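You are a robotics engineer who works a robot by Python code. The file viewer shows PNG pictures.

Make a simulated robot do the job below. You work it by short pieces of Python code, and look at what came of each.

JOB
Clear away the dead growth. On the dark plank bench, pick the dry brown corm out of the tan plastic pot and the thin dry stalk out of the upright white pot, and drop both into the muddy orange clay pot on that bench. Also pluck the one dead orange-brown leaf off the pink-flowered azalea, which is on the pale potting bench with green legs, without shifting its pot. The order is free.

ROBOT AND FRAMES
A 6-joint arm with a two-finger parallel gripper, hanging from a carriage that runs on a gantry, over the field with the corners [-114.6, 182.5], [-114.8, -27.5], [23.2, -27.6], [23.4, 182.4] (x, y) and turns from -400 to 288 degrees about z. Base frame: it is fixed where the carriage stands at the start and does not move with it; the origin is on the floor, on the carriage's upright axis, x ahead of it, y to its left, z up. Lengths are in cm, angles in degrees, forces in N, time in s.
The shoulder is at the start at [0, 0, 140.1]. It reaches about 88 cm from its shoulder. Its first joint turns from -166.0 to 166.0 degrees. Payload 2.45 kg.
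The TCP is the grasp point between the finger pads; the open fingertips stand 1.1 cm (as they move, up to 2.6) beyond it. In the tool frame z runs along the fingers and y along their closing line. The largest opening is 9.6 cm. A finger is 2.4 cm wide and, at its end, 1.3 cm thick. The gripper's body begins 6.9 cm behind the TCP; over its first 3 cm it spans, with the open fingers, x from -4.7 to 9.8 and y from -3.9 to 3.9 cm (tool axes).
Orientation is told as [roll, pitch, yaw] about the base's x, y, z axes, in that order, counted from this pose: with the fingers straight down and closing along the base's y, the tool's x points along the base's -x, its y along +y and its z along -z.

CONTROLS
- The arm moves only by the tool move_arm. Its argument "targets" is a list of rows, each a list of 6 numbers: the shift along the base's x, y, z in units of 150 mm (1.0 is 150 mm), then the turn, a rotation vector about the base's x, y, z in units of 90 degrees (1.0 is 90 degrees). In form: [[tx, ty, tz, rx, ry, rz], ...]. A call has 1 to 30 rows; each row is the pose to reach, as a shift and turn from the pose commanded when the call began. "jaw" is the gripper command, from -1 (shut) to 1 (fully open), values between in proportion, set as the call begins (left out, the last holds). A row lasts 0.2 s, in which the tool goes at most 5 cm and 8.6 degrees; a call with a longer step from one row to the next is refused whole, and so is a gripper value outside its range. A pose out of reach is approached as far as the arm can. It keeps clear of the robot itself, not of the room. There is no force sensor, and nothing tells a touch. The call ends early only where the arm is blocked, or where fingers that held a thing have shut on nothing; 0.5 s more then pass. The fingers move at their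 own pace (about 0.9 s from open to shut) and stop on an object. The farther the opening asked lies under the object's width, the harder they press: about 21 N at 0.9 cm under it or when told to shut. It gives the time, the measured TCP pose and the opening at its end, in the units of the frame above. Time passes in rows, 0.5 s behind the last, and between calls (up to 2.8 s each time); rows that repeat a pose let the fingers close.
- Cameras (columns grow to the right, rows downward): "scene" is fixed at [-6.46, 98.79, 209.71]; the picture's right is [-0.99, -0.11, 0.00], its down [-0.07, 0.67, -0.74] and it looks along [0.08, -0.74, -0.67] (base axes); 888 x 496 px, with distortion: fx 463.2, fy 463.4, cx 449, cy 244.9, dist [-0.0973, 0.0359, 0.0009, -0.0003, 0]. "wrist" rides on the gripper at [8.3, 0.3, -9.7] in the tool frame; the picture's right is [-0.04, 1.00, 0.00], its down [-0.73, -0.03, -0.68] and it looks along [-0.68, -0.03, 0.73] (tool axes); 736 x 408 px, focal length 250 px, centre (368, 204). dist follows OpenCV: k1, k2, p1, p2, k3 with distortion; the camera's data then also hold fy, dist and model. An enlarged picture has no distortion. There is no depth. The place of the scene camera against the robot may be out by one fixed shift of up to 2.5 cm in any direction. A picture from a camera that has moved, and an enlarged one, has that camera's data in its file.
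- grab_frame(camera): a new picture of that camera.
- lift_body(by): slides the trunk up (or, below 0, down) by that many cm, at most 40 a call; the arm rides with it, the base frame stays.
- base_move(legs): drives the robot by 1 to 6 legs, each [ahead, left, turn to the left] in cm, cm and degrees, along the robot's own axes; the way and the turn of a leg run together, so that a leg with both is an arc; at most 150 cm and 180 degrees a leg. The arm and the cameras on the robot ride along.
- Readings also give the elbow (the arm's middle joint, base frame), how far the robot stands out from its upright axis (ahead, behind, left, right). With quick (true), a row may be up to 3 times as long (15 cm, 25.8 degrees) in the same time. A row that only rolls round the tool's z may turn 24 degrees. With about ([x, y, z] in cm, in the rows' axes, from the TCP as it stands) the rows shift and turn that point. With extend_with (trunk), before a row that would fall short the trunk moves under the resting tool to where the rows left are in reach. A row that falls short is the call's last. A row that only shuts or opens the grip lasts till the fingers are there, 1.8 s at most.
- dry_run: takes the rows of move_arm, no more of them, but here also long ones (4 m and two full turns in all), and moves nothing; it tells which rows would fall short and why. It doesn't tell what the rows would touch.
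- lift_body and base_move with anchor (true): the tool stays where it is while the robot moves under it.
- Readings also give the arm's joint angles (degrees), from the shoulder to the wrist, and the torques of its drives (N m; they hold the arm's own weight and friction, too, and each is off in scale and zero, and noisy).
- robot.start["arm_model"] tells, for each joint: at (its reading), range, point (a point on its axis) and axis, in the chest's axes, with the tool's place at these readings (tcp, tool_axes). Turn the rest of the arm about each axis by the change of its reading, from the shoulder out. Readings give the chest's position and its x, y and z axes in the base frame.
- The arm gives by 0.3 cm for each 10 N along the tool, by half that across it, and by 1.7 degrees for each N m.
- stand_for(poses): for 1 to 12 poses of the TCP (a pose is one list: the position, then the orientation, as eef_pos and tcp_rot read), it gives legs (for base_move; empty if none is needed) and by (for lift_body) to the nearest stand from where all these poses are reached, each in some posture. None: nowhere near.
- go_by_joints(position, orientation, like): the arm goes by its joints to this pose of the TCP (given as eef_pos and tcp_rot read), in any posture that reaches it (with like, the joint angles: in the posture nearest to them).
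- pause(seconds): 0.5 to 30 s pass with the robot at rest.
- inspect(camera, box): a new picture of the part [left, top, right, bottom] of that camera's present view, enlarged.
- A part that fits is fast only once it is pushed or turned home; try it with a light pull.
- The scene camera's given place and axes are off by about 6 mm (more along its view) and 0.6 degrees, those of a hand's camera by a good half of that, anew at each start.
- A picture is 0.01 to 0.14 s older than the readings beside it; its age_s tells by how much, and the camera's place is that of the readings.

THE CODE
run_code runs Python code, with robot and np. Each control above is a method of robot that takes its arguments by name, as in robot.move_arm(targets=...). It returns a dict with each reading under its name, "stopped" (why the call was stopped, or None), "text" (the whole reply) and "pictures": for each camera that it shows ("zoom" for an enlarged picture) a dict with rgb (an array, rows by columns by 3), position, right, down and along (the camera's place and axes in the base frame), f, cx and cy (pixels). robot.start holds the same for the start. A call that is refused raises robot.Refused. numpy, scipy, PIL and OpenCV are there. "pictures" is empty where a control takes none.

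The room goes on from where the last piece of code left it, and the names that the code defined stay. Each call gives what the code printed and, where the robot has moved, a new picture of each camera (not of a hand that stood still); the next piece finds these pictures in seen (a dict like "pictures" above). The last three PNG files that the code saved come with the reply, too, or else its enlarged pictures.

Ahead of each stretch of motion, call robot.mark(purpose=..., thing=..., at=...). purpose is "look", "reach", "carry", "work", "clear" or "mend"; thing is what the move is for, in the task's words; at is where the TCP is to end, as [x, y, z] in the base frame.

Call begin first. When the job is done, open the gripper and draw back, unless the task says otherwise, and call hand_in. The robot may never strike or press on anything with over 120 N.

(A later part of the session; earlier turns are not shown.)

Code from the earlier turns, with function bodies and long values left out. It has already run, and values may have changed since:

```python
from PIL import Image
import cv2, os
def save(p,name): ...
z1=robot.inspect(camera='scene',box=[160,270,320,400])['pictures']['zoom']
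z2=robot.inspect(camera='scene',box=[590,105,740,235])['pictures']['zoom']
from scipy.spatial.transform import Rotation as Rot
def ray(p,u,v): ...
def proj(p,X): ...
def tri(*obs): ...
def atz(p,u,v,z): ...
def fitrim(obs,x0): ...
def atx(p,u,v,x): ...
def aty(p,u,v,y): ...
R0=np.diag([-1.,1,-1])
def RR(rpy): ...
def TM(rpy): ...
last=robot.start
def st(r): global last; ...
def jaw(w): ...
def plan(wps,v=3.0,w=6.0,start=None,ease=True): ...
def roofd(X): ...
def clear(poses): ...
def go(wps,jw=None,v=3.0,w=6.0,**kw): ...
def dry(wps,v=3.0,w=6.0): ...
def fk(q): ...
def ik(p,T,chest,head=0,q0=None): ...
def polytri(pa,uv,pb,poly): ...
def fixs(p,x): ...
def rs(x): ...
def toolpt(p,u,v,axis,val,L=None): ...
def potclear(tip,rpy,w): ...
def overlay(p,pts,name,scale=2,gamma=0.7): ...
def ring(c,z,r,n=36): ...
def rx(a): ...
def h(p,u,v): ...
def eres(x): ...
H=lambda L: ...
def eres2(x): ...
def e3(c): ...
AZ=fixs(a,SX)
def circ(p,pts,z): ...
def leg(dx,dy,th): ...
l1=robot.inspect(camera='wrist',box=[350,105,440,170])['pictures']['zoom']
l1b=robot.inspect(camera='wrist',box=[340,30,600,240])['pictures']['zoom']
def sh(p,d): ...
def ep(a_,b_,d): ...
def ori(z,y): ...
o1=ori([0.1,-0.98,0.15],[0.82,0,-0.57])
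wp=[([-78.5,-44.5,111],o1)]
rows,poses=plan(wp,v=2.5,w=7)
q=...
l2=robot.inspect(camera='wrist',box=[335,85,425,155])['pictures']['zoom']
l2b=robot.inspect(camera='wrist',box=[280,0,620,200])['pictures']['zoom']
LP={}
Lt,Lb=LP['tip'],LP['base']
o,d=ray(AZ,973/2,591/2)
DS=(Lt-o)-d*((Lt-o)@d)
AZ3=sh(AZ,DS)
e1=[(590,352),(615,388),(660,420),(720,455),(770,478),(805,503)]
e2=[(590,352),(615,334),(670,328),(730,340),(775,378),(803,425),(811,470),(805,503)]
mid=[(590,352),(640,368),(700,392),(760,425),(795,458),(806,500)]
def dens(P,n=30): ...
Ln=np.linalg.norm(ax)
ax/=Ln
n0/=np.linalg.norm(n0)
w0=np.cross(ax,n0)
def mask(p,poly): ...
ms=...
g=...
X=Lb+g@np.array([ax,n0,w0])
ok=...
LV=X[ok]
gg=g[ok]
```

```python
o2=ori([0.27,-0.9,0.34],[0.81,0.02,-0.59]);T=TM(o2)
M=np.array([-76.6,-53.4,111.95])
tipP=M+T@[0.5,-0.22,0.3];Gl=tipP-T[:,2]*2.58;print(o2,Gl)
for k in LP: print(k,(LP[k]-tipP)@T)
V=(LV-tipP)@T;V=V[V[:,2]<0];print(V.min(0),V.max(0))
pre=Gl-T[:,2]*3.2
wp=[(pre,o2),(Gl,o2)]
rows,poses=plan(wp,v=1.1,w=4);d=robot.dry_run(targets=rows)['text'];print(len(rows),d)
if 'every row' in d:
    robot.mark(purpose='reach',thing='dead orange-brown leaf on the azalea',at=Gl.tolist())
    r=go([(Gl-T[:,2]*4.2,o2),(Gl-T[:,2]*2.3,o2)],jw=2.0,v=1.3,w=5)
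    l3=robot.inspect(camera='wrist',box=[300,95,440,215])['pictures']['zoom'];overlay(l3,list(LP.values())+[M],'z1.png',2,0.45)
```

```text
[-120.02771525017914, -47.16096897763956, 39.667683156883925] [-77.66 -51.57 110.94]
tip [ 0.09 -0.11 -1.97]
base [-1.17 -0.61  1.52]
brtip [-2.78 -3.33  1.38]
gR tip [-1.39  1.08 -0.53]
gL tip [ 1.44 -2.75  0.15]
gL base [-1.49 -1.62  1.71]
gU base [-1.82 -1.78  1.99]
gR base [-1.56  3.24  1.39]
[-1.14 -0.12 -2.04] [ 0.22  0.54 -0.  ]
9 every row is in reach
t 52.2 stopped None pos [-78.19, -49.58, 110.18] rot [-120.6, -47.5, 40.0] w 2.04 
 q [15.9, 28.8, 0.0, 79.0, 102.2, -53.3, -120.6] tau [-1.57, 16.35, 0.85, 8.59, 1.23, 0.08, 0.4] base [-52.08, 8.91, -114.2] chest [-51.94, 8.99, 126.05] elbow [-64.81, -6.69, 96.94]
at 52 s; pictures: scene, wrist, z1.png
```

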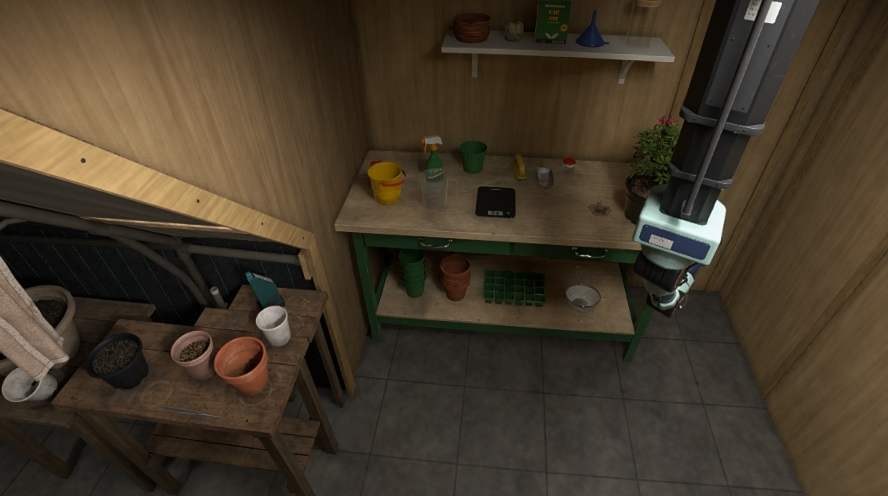

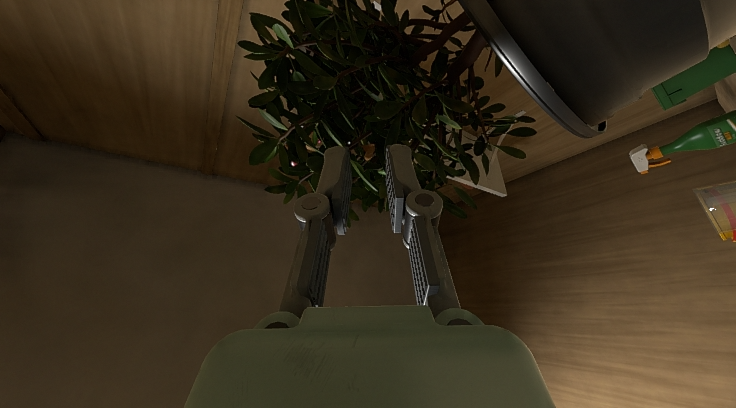

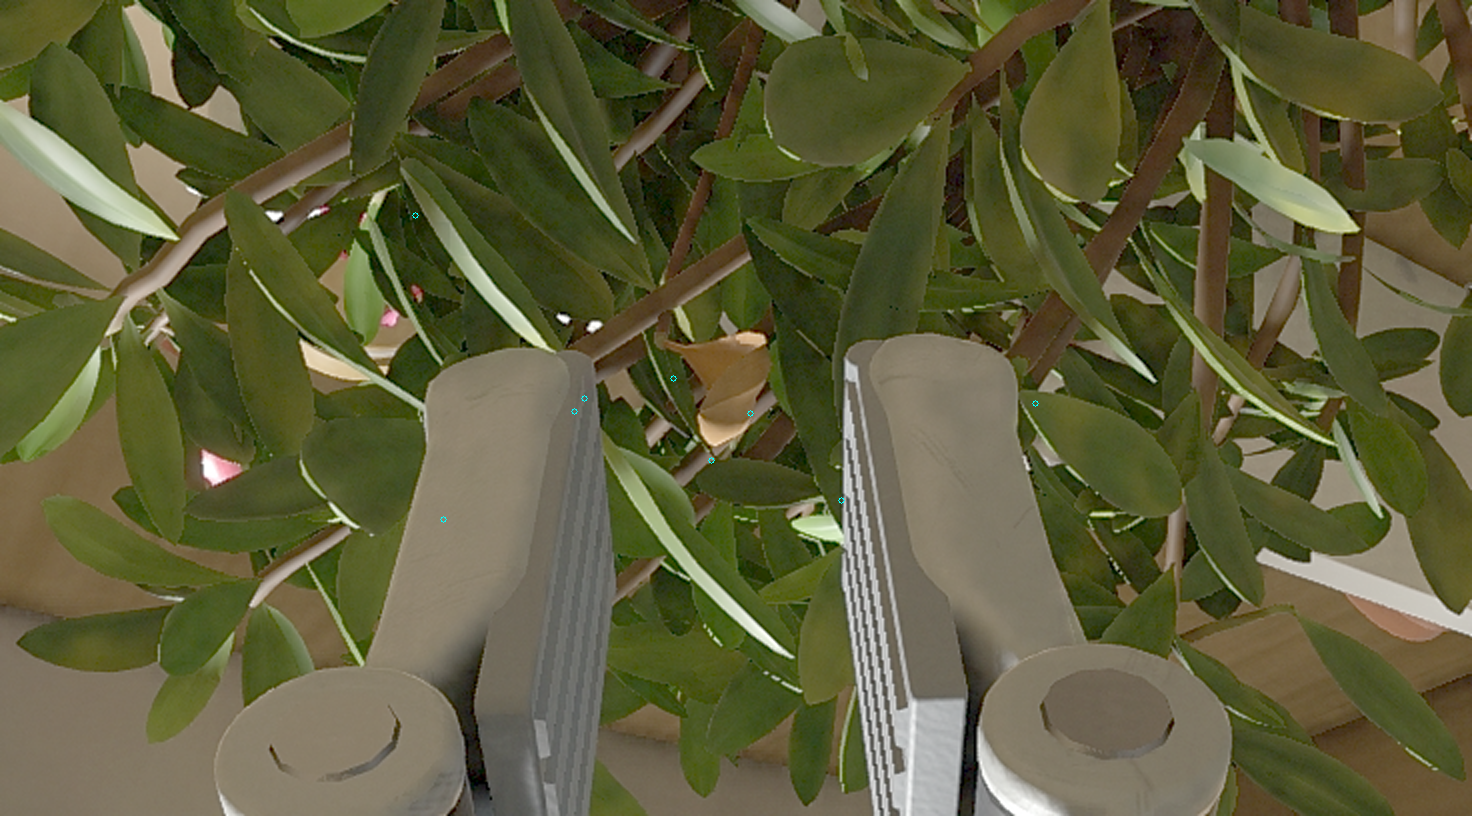

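```python
F=[('base',(803,512),(614,467),(660,341)),('tip',(590,352),(668,352),(698,413)),('gLtip',(472,363),(262,105),(400,160)),('gmid',None,(663,215),(692,156)),('g2',None,(583,236),(635,242)),('g3',None,(1333,467),(1155,381))]
for k,a_,b_,c_ in F:
    print(k,'23',tri(h(l2,*b_),h(l3,*c_)), ('13',tri(h(l1,*a_),h(l3,*c_)),'123',tri(h(l1,*a_),h(l2,*b_),h(l3,*c_))) if a_ else '')
print(tri(h(l1,935,750),h(l2b,472,668)),tri(h(l1,935,750),h(l3,793,657)),tri(h(l2b,472,668),h(l3,793,657)))
print(l1['position'],l2['position'],l3['position'])
```

```text
base 23 (array([-76.14, -55.67, 114.11]), [0.08, 0.08]) ('13', (array([-76.55, -55.25, 113.72]), [0.07, 0.07]), '123', (array([-76.46, -55.15, 113.69]), [0.1, 0.17, 0.14]))
tip 23 (array([-77.37, -52.96, 111.59]), [0.07, 0.07]) ('13', (array([-77.75, -52.61, 111.27]), [0.08, 0.08]), '123', (array([-77.66, -52.52, 111.26]), [0.11, 0.16, 0.14]))
gLtip 23 (array([-79.74, -55.83, 113.04]), [0.08, 0.08]) ('13', (array([-80.08, -55.29, 112.61]), [0.11, 0.11]), '123', (array([-79.98, -55.19, 112.59]), [0.14, 0.19, 0.17]))
gmid 23 (array([-76.41, -57.29, 112.96]), [0.07, 0.07]) 
g2 23 (array([-77.46, -55.39, 112.46]), [0.07, 0.07]) 
g3 23 (array([-72.21, -54.48, 110.62]), [0.05, 0.05]) 
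(array([-74.26, -52.11, 114.46]), [0.0, 0.0]) (array([-74.31, -52.36, 114.57]), [0.03, 0.03]) (array([-74.04, -52.53, 114.8 ]), [0.05, 0.05])
[-67.6  -27.   100.91] [-83.59 -36.58 102.72] [-84.86 -44.52 100.56]
at 52 s; pictures: none, as the robot has not moved
```

```python
dl=np.array([0,-0.5,0.16]);Gl2=Gl+dl
W7=seen['wrist']
robot.mark(purpose='reach',thing='dead orange-brown leaf on the azalea',at=Gl2.tolist())
r=go([(Gl2,o2)],v=0.8)
l4=robot.inspect(camera='wrist',box=[300,110,440,230])['pictures']['zoom'];overlay(l4,[Lt+dl,Lb+dl,M+dl],'z1.png',2,0.45)
```

```text
t 53.7 stopped None pos [-77.78, -51.88, 110.98] rot [-120.3, -46.9, 39.9] w 2.04 
 q [13.8, 32.0, 0.0, 75.3, 102.3, -51.7, -122.3] tau [-1.77, 17.11, 0.77, 8.53, 1.17, 0.15, 0.4] base [-52.08, 8.91, -114.2] chest [-51.93, 8.99, 126.05] elbow [-65.2, -8.28, 98.08]
at 54 s; pictures: scene, wrist, z1.png
```

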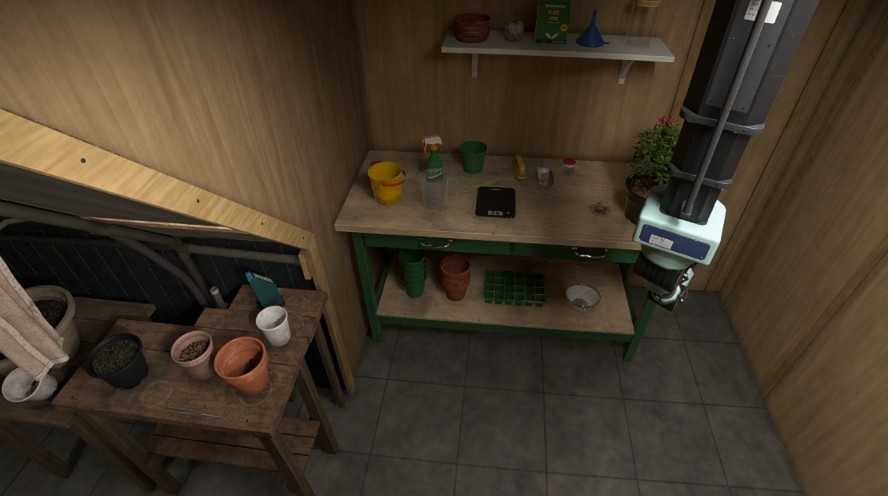

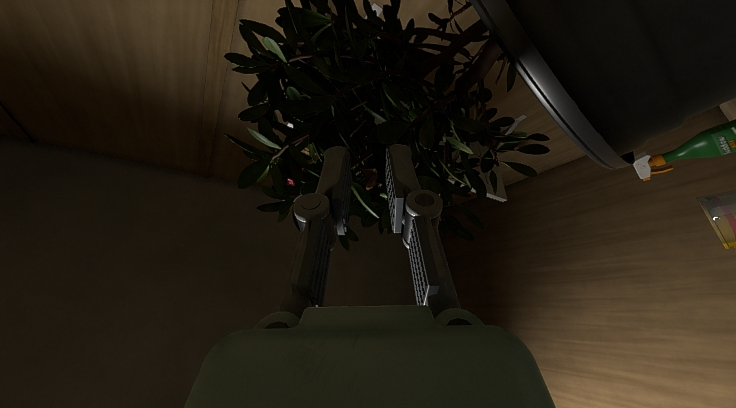

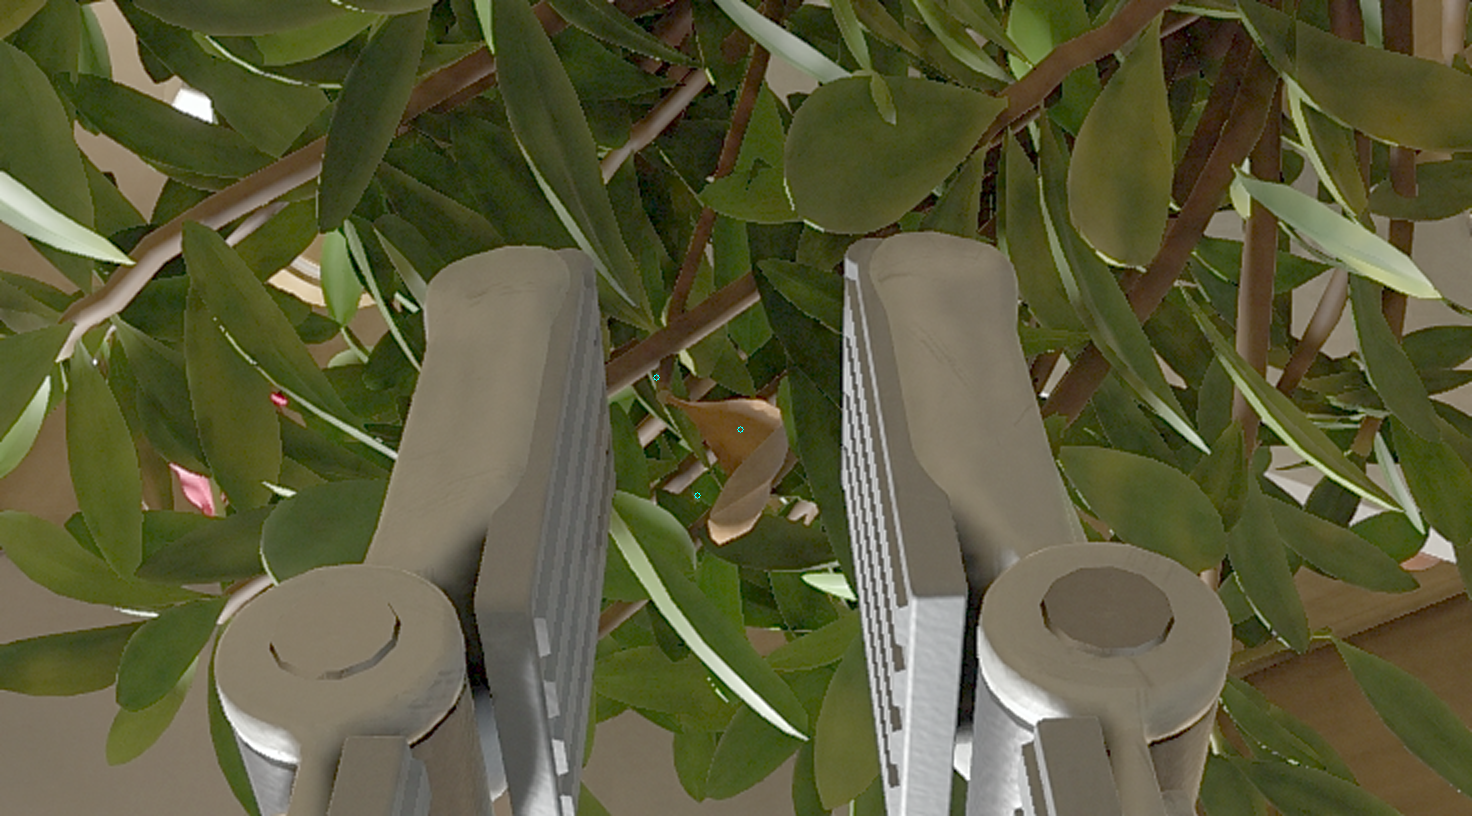

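```python
r=st(robot.move_arm(targets=[[0]*6],jaw=-1))
l5=robot.inspect(camera='wrist',box=[300,110,440,230])['pictures']['zoom'];overlay(l5,[],'z1.png',2,0.45)
pa=robot.inspect(camera='scene',box=[610,170,670,230])['pictures']['zoom']
```

```text
t 54.4 stopped None pos [-77.77, -51.89, 110.94] rot [-119.6, -47.3, 39.3] w 0.24 
 q [13.8, 31.9, 0.0, 75.6, 101.4, -51.7, -121.5] tau [-1.53, 17.76, 0.82, 8.58, 1.27, 0.07, 0.39] base [-52.08, 8.91, -114.2] chest [-51.94, 8.99, 126.05] elbow [-65.2, -8.28, 98.08]
at 54 s; pictures: scene, wrist, z1.png
```

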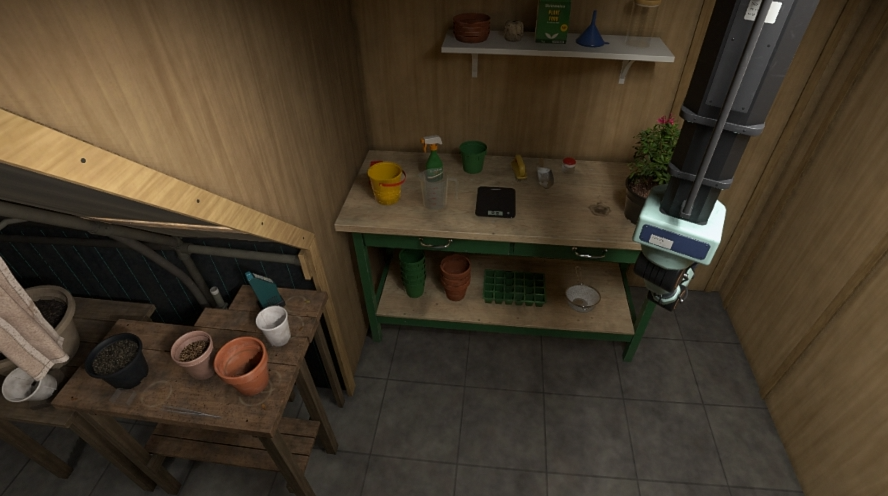

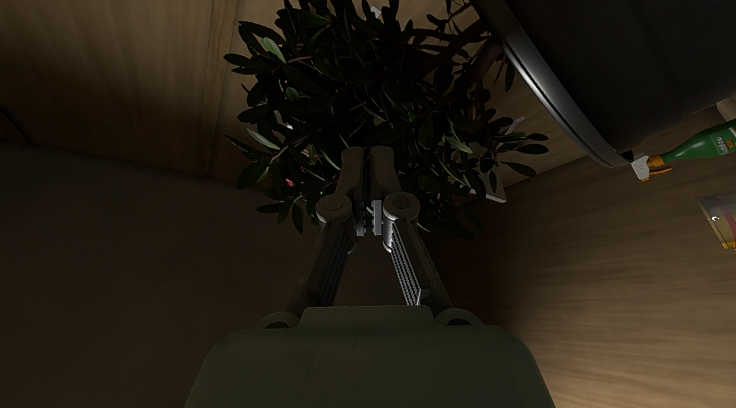

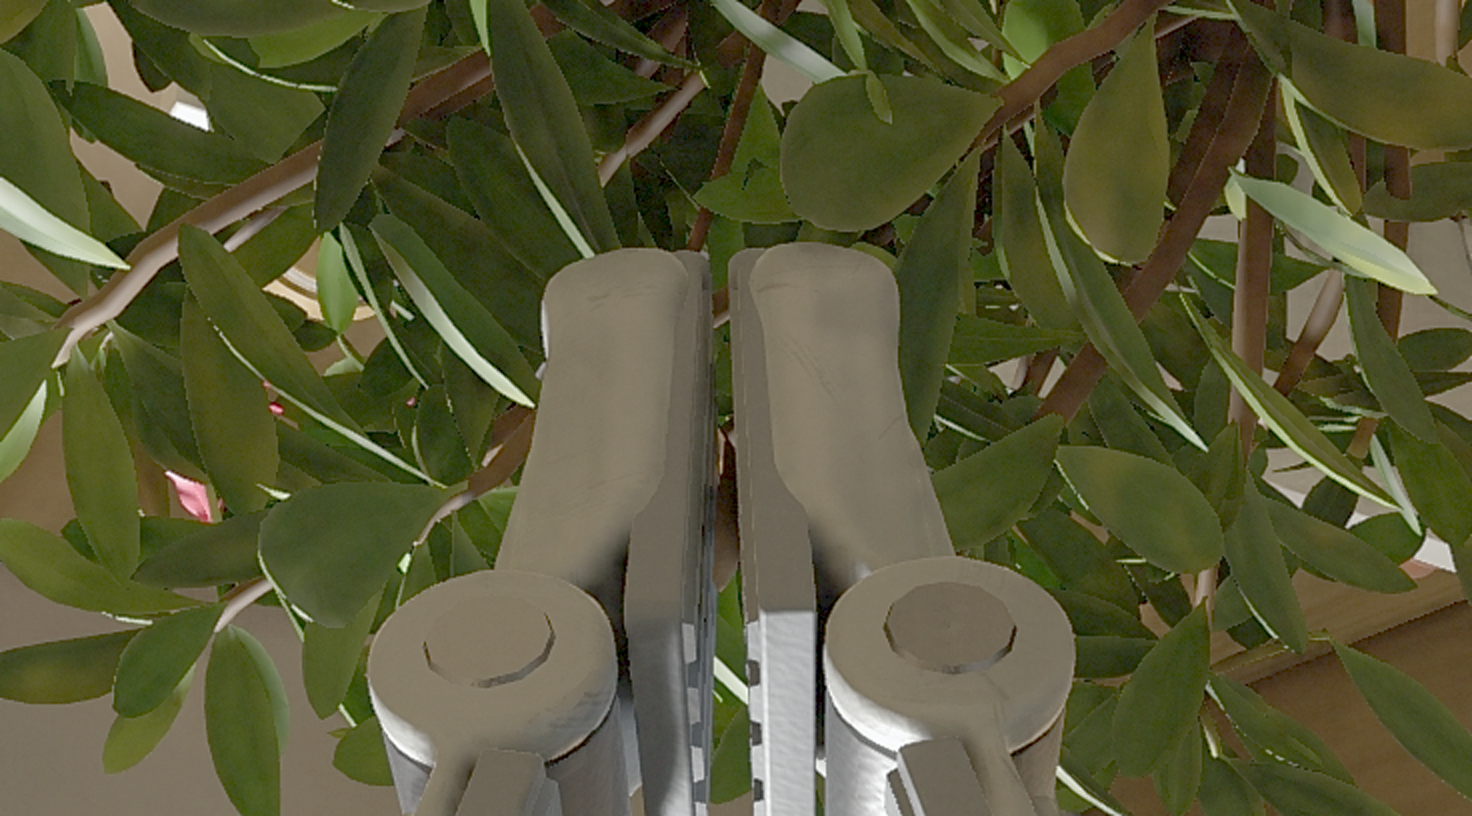

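```python
pd=np.array([-0.3,0.78,-0.55]);pd/=np.linalg.norm(pd)
robot.mark(purpose='work',thing='pluck the dead leaf off the azalea',at=(np.array(last['eef_pos'])+pd*1.8).tolist())
r=st(robot.move_arm(targets=[list(pd*s/15)+[0,0,0] for s in (0.2,0.5,0.8,1.1,1.45,1.8)]))
l6=robot.inspect(camera='wrist',box=[300,110,440,230])['pictures']['zoom'];overlay(l6,[],'z1.png',2,0.45)
pb=robot.inspect(camera='scene',box=[610,170,670,230])['pictures']['zoom']
Image.fromarray(np.hstack([pa['rgb'],pb['rgb']])).save('z2.png')
```

```text
t 56.0 stopped None pos [-78.31, -50.36, 110.15] rot [-119.6, -47.3, 39.3] w 0.24 
 q [15.3, 30.2, 0.0, 77.0, 101.9, -53.1, -121.6] tau [-1.61, 17.33, 0.78, 8.19, 1.32, 0.02, 0.37] base [-52.08, 8.91, -114.2] chest [-51.93, 9.0, 126.05] elbow [-65.17, -7.37, 97.05]
at 56 s; pictures: scene, wrist, z1.png, z2.png
```

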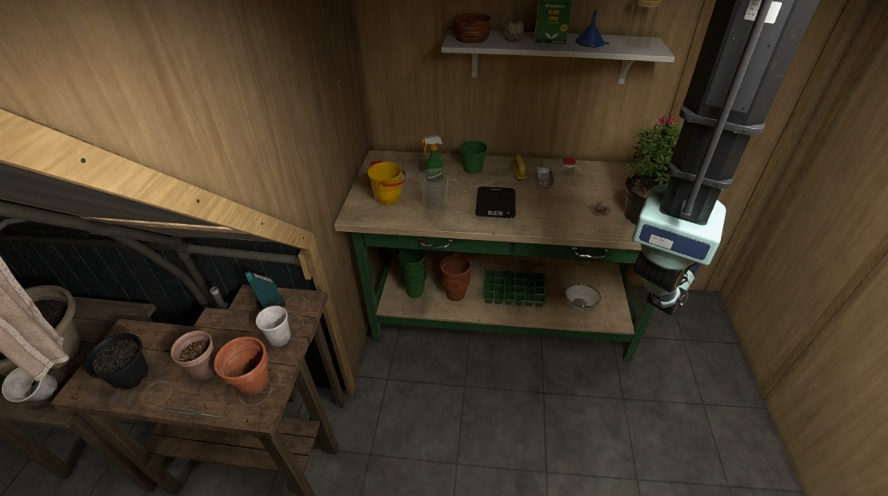

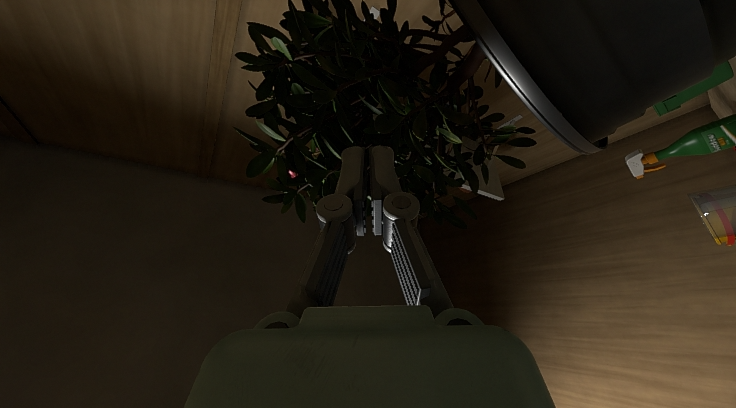

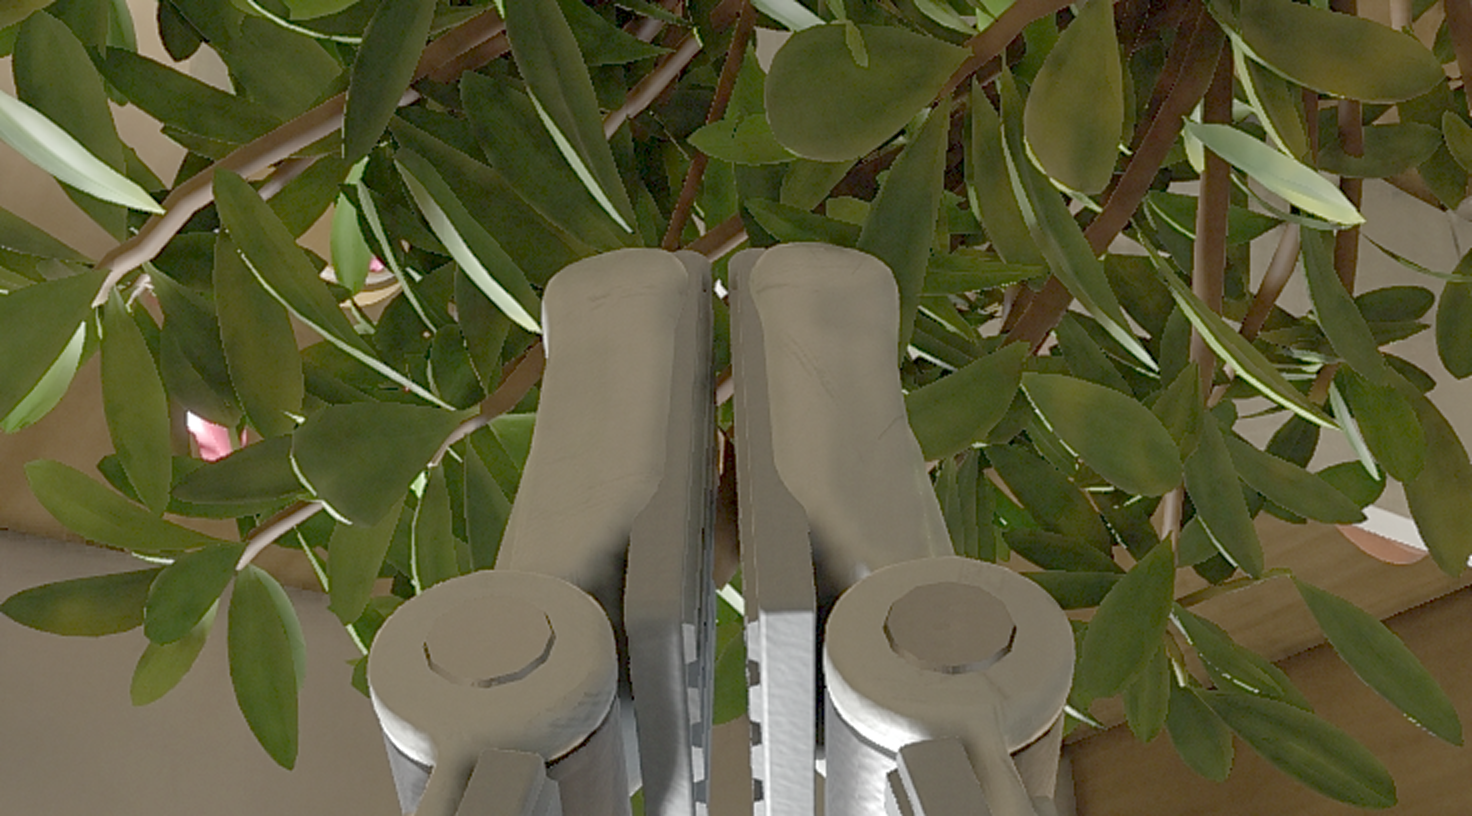

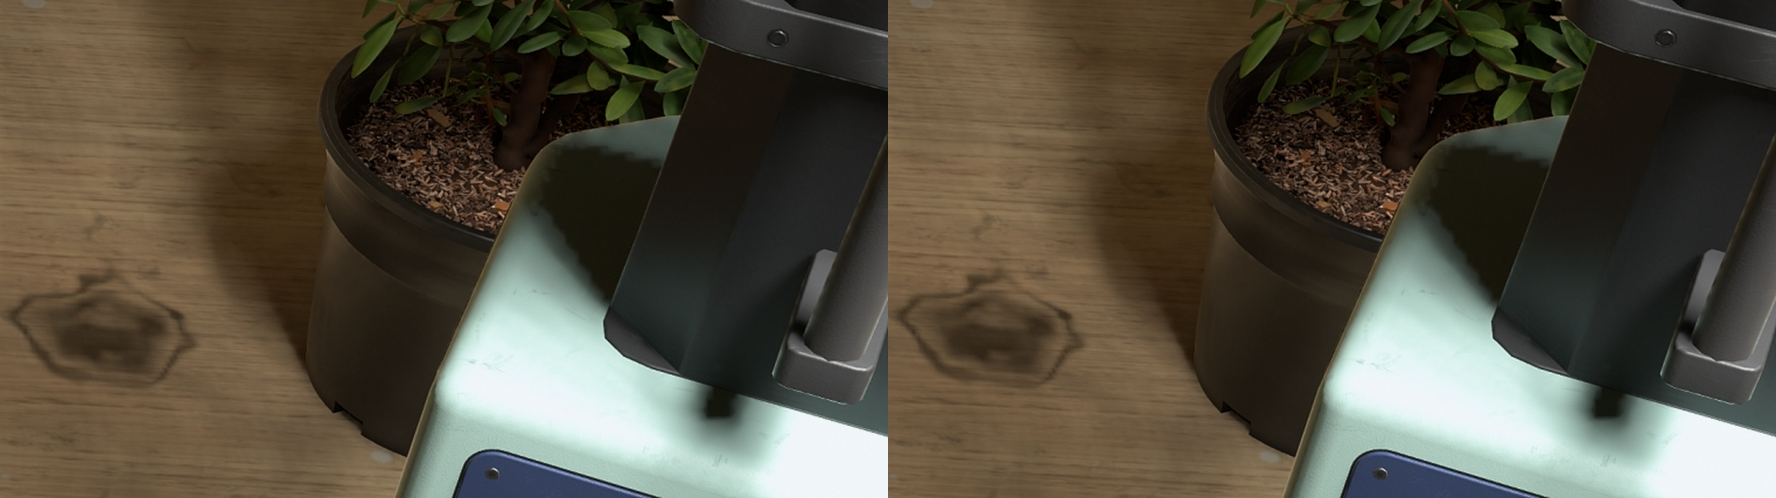

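```python
bx,by,hd=last['robot x, y, heading'];u=np.array([np.cos(np.radians(hd)),np.sin(np.radians(hd))])
P=np.array(last['eef_pos']);Pc=np.r_[np.array([bx,by])+52*u,102]
wp=[(P+[-0.5,4.5,-1.6],ori([0.15,-0.97,0.18],[0.85,0.02,-0.5])),(Pc,[0,-48,hd])]
rows,poses=plan(wp,v=2.6,w=7.8);d=robot.dry_run(targets=rows)['text'];print(len(rows),d)
print('cam',np.array([p+T@[9.8,0,-9.7] for p,T in poses])[::3]);print('tip',np.array([p+T@[0,0,4] for p,T in poses])[::3])
def leg2(dx,dy,th,hd):
    a=np.radians(-hd-th/2);f=np.sinc(np.radians(th)/2/np.pi)
    return [float((np.cos(a)*dx-np.sin(a)*dy)/f),float((np.sin(a)*dx+np.cos(a)*dy)/f),float(th)]
legs=[leg2(-19-bx,16-by,64,hd),leg2(11.5+19,26.5-16,-(hd+64),hd+64)];print(legs)
x=np.array([bx,by,hd])
for l in legs:
    for i in range(100):
        a=np.radians(x[2]+l[2]/200);x=x+np.array([np.cos(a)*l[0]-np.sin(a)*l[1],np.sin(a)*l[0]+np.cos(a)*l[1],l[2]])/100
        if i%20==19: a=np.radians(x[2]);print(x,x[:2]+55*np.array([np.cos(a),np.sin(a)]))
if 'every row' in d:
    robot.mark(purpose='carry',thing='dead leaf to the orange clay pot',at=[65.2,27,93])
    r=st(robot.move_arm(targets=rows))
    l7=robot.inspect(camera='wrist',box=[300,110,440,230])['pictures']['zoom'];overlay(l7,[],'z1.png',1,0.45)
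```

```text
14 every row is in reach
cam [[-85.92 -43.78  99.35]
 [-84.16 -36.5   98.23]
 [-79.98 -30.19  98.01]
 [-74.24 -26.41  99.11]
 [-68.96 -25.8  100.77]]
tip [[-77.54 -52.72 110.91]
 [-78.41 -48.71 108.31]
 [-78.43 -45.41 105.06]
 [-77.21 -42.75 101.95]
 [-75.19 -41.41  99.76]]
[[-2.671676003125534, 35.55603387173292, 64.0], [23.9236513251582, 23.180922153307744, 50.2]]
[ -45.16    7.25 -101.4 ] [-56.03 -46.67]
[-38.04   7.16 -88.6 ] [-36.7  -47.82]
[-31.09   8.65 -75.8 ] [-17.59 -44.67]
[-24.63  11.65 -63.  ] [  0.34 -37.36]
[-19.   16.  -50.2] [ 16.21 -26.26]
[-12.35  15.87 -40.16] [ 29.69 -19.6 ]
[ -5.77  16.91 -30.12] [ 41.8  -10.69]
[  0.52  19.08 -20.08] [52.17  0.19]
[  6.33  22.31 -10.04] [60.49 12.72]
[11.5 26.5  0. ] [66.5 26.5]
t 59.1 stopped None pos [-73.33, -38.74, 101.95] rot [-0.1, -48.3, -114.1] w 0.24 
 q [0.1, 19.7, 0.0, 125.3, 0.0, -96.7, -0.1] tau [-1.6, 12.66, 0.84, 6.26, 0.03, 0.96, 0.41] base [-52.08, 8.91, -114.2] chest [-51.94, 8.98, 126.05] elbow [-58.19, -5.33, 93.96]
at 59 s; pictures: scene, wrist, z1.png
```

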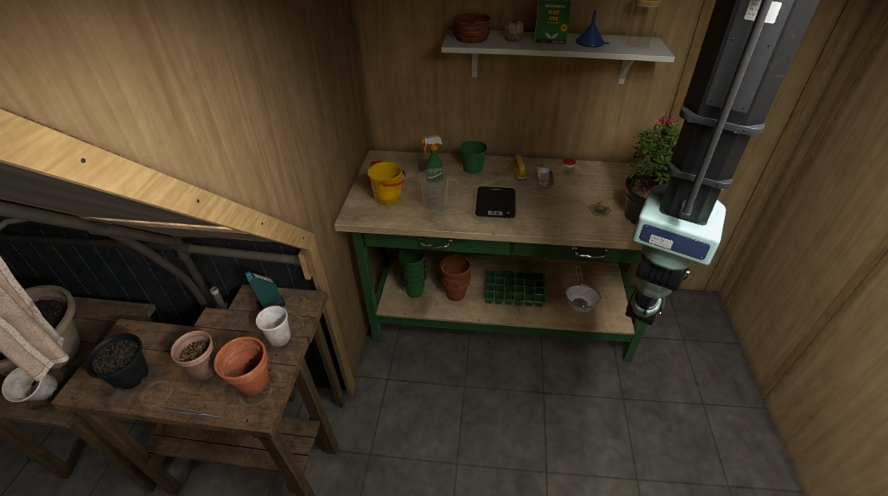

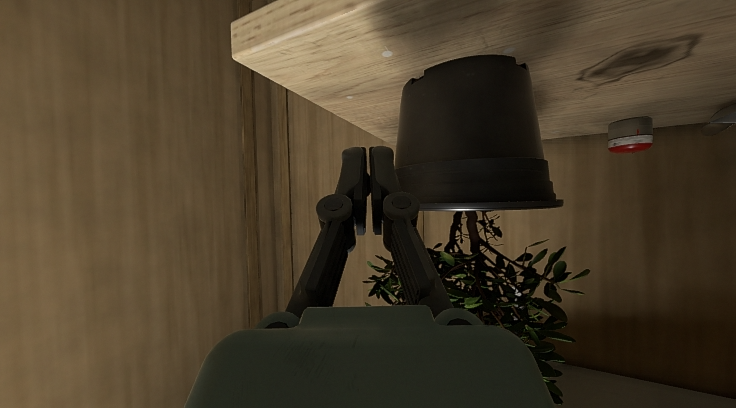

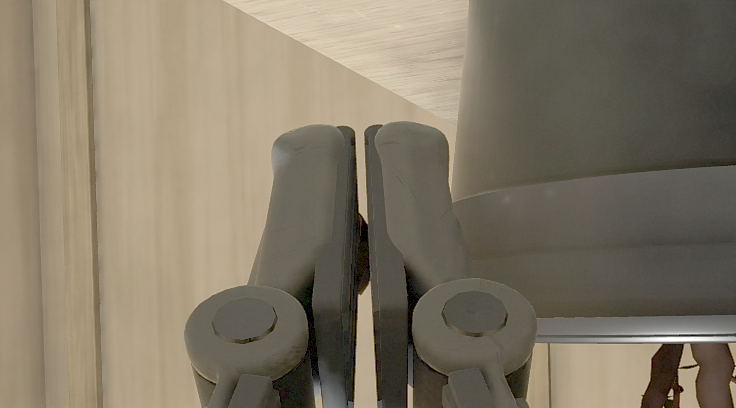

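```python
r=st(robot.base_move(legs=legs))
a=robot.inspect(camera='scene',box=[170,290,320,400])['pictures']['zoom']; save(a,'z1.png')
b_=robot.inspect(camera='scene',box=[590,105,740,235])['pictures']['zoom']
Image.fromarray(np.hstack([z2['rgb'][:,240:620],b_['rgb'][:,240:620]])).resize((1520,996)).save('z2.png')
```

```text
t 64.7 stopped None pos [63.39, 26.56, 101.88] rot [-0.1, -48.2, 0.7] w 0.24 
 q [0.3, 19.7, 0.0, 125.3, 0.2, -96.7, -0.2] tau [-1.13, 12.03, 0.82, 6.82, 0.16, 1.09, 0.36] base [11.15, 26.39, 0.5] chest [11.13, 26.31, 125.94] elbow [26.46, 26.29, 94.01]
at 65 s; pictures: scene, wrist, z1.png, z2.png
```

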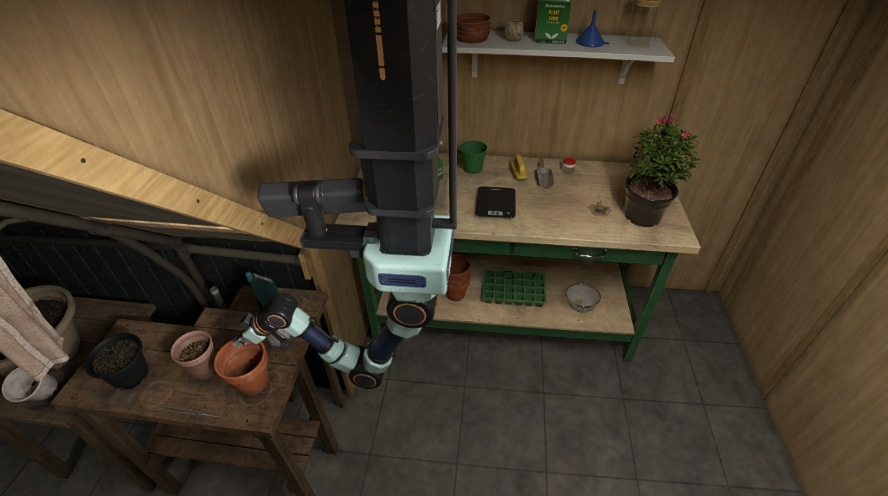

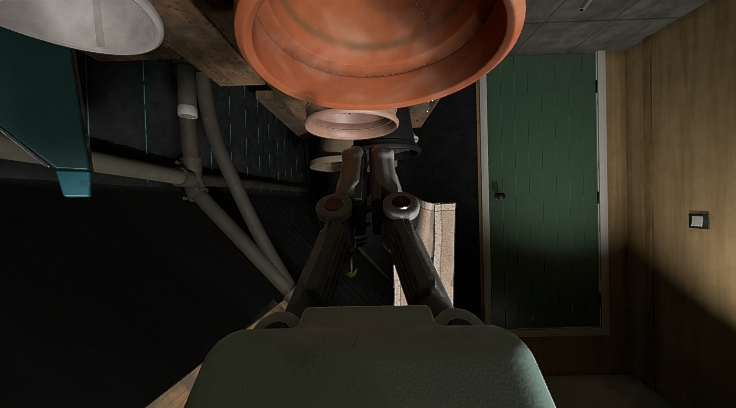

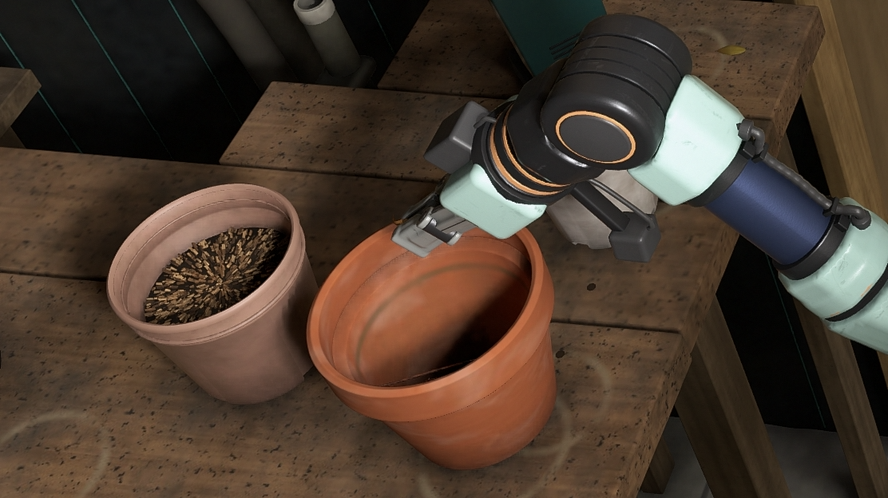

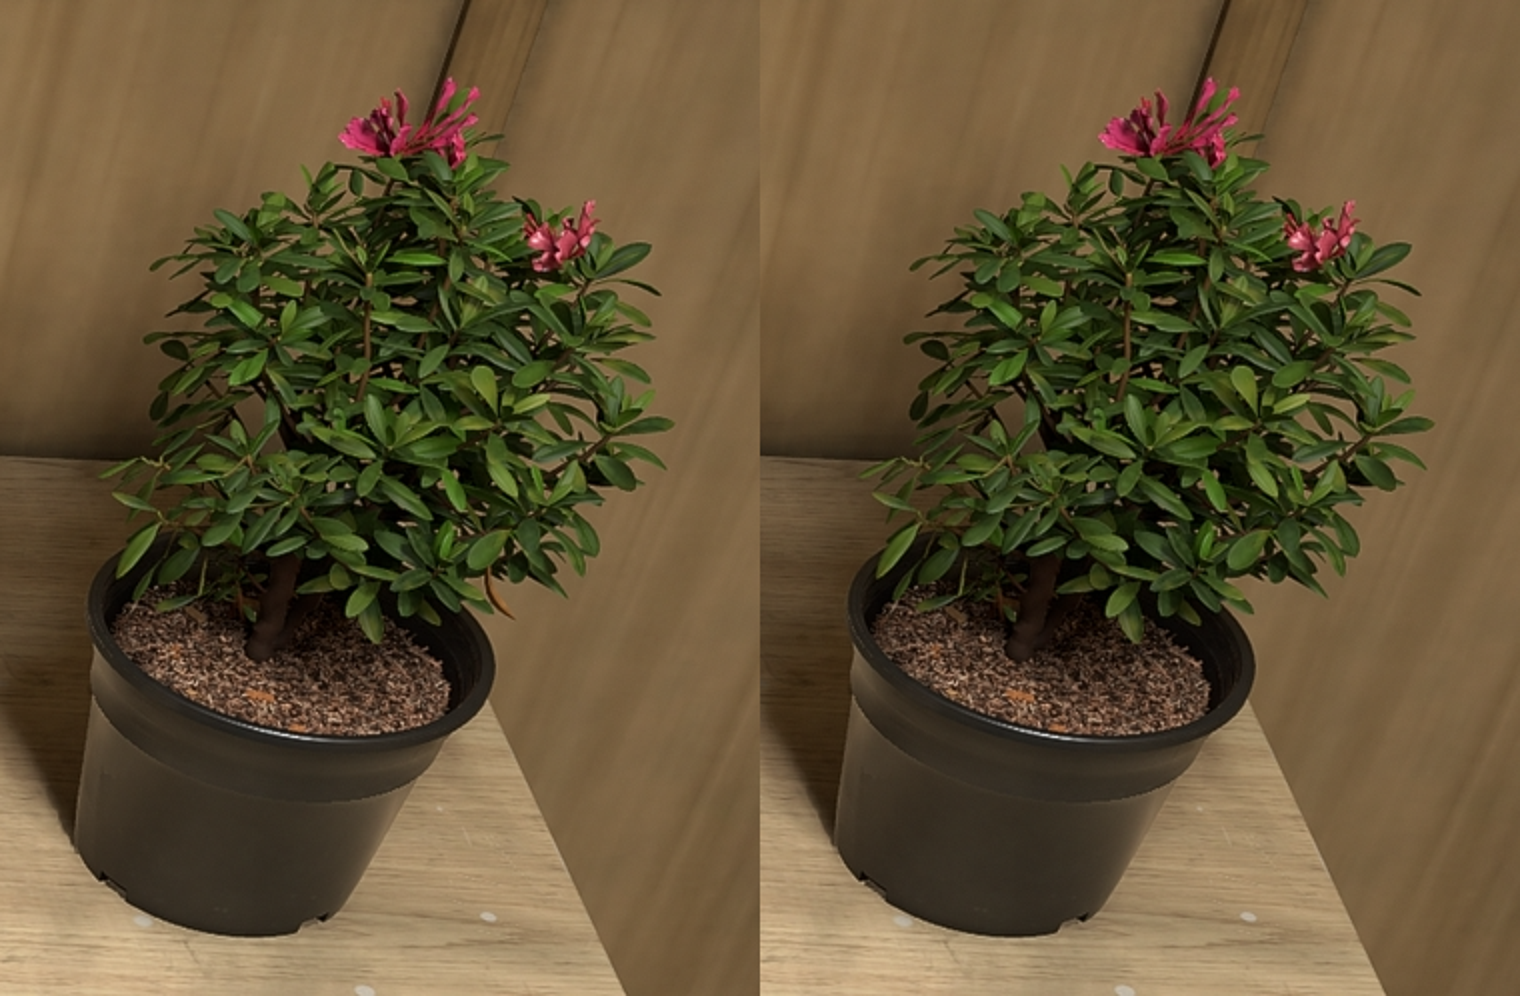

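```python
wp=[([65.2,26.5,94],[0,-19,0])]
rows,poses=plan(wp,v=2.5,w=7);d=robot.dry_run(targets=rows)['text'];print(len(rows),d,[round(float((p+T@[9.8,0,-8.2])[2]),1) for p,T in poses])
if 'every row' in d:
    robot.mark(purpose='carry',thing='dead leaf to the orange clay pot',at=[65.2,26.5,94])
    r=st(robot.move_arm(targets=rows))
    robot.mark(purpose='clear',thing='dead leaf',at=[65.2,26.5,94])
    r=st(robot.move_arm(targets=[[0]*6],jaw=jaw(4.8)))
    l8=robot.inspect(camera='wrist',box=[230,0,510,230])['pictures']['zoom'];overlay(l8,[],'z1.png',2,0.5)
```

```text
6 every row is in reach [99.9, 99.6, 99.3, 99.1, 98.8, 98.6]
t 66.4 stopped None pos [65.29, 26.58, 94.01] rot [0.0, -19.1, 0.2] w 0.24 
 q [0.2, 31.4, 0.0, 99.6, -0.1, -111.8, 0.1] tau [-1.68, 15.78, 0.85, 7.23, 0.01, 0.46, 0.41] base [11.17, 26.41, 0.5] chest [11.15, 26.33, 125.94] elbow [32.73, 26.13, 97.61]
t 67.1 stopped None pos [65.26, 26.61, 94.01] rot [0.0, -19.2, 0.2] w 4.75 
 q [0.2, 31.4, 0.0, 99.7, -0.1, -111.9, 0.1] tau [-1.5, 16.49, 0.84, 6.96, 0.07, 0.35, 0.41] base [11.17, 26.41, 0.5] chest [11.16, 26.33, 125.94] elbow [32.73, 26.13, 97.61]
at 67 s; pictures: scene, wrist, z1.png
```

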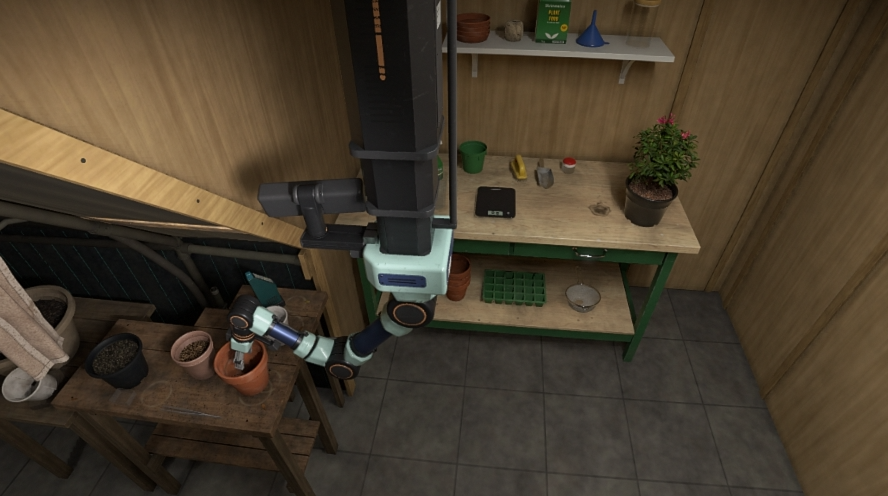

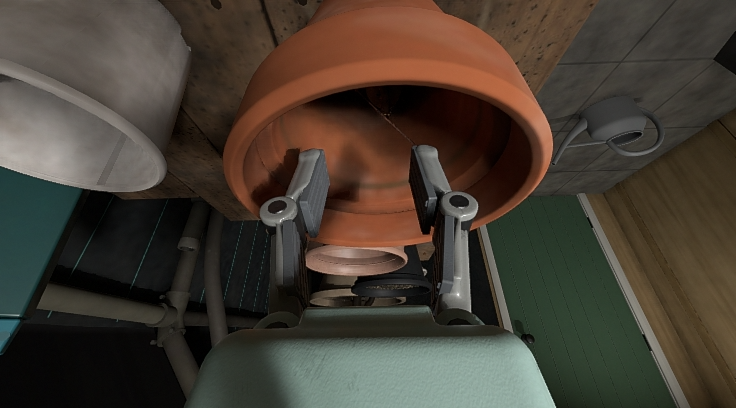

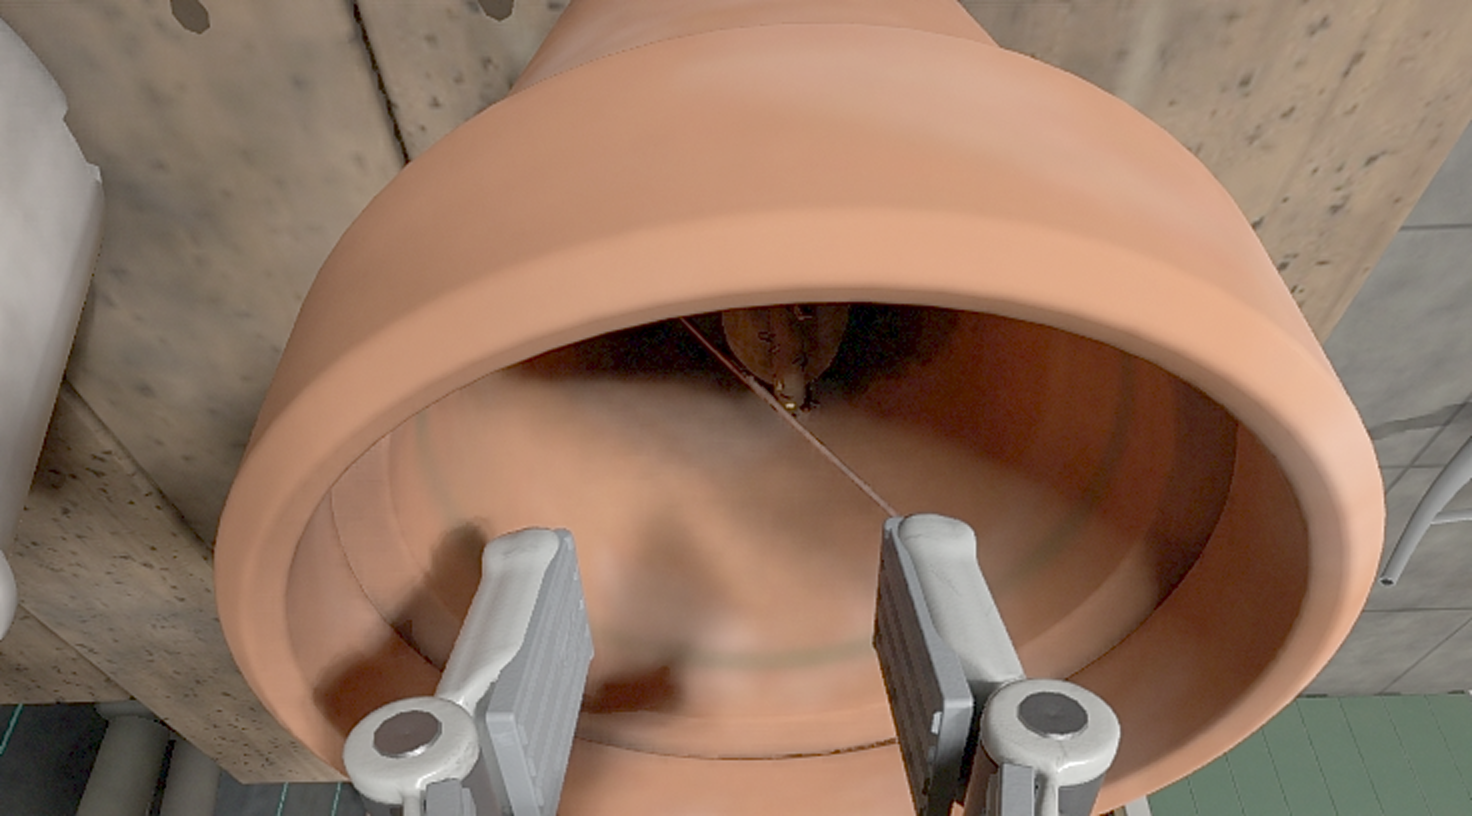

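```python
robot.mark(purpose='clear',thing='orange clay pot',at=[56,26.6,108])
r=st(robot.lift_body(by=14))
l9=robot.inspect(camera='wrist',box=[280,0,480,120])['pictures']['zoom'];overlay(l9,[],'z1.png',2,0.5)
rows,poses=plan([([56,26.6,108],[0,-30,0])],v=3);d=robot.dry_run(targets=rows)['text'];print(d,clear(poses).min(1))
if 'every row' in d: r=st(robot.move_arm(targets=rows,jaw=1))
a=robot.inspect(camera='scene',box=[160,270,320,400])['pictures']['zoom']
Image.fromarray(np.vstack([z1['rgb'],a['rgb']])).save('z2.png')
```

```text
t 69.7 stopped None pos [65.28, 26.6, 107.91] rot [0.0, -19.1, 0.2] w 4.75 
 q [0.3, 31.4, 0.0, 99.4, 0.0, -111.7, 0.1] tau [-1.52, 16.41, 0.76, 7.34, 0.05, 0.29, 0.41] base [11.17, 26.41, 0.5] chest [11.21, 26.18, 139.96] elbow [32.82, 26.6, 111.66]
every row is in reach [11.66 19.05]
t 71.0 stopped None pos [56.01, 26.63, 108.1] rot [0.2, -30.1, -0.3] w 9.59 
 q [0.1, 12.8, 0.0, 127.2, -0.1, -110.0, 0.7] tau [-1.36, 10.55, 0.8, 6.41, 0.05, 0.53, 0.41] base [11.17, 26.41, 0.5] chest [11.23, 26.18, 139.97] elbow [22.77, 26.21, 106.17]
at 71 s; pictures: scene, wrist, z1.png, z2.png
```

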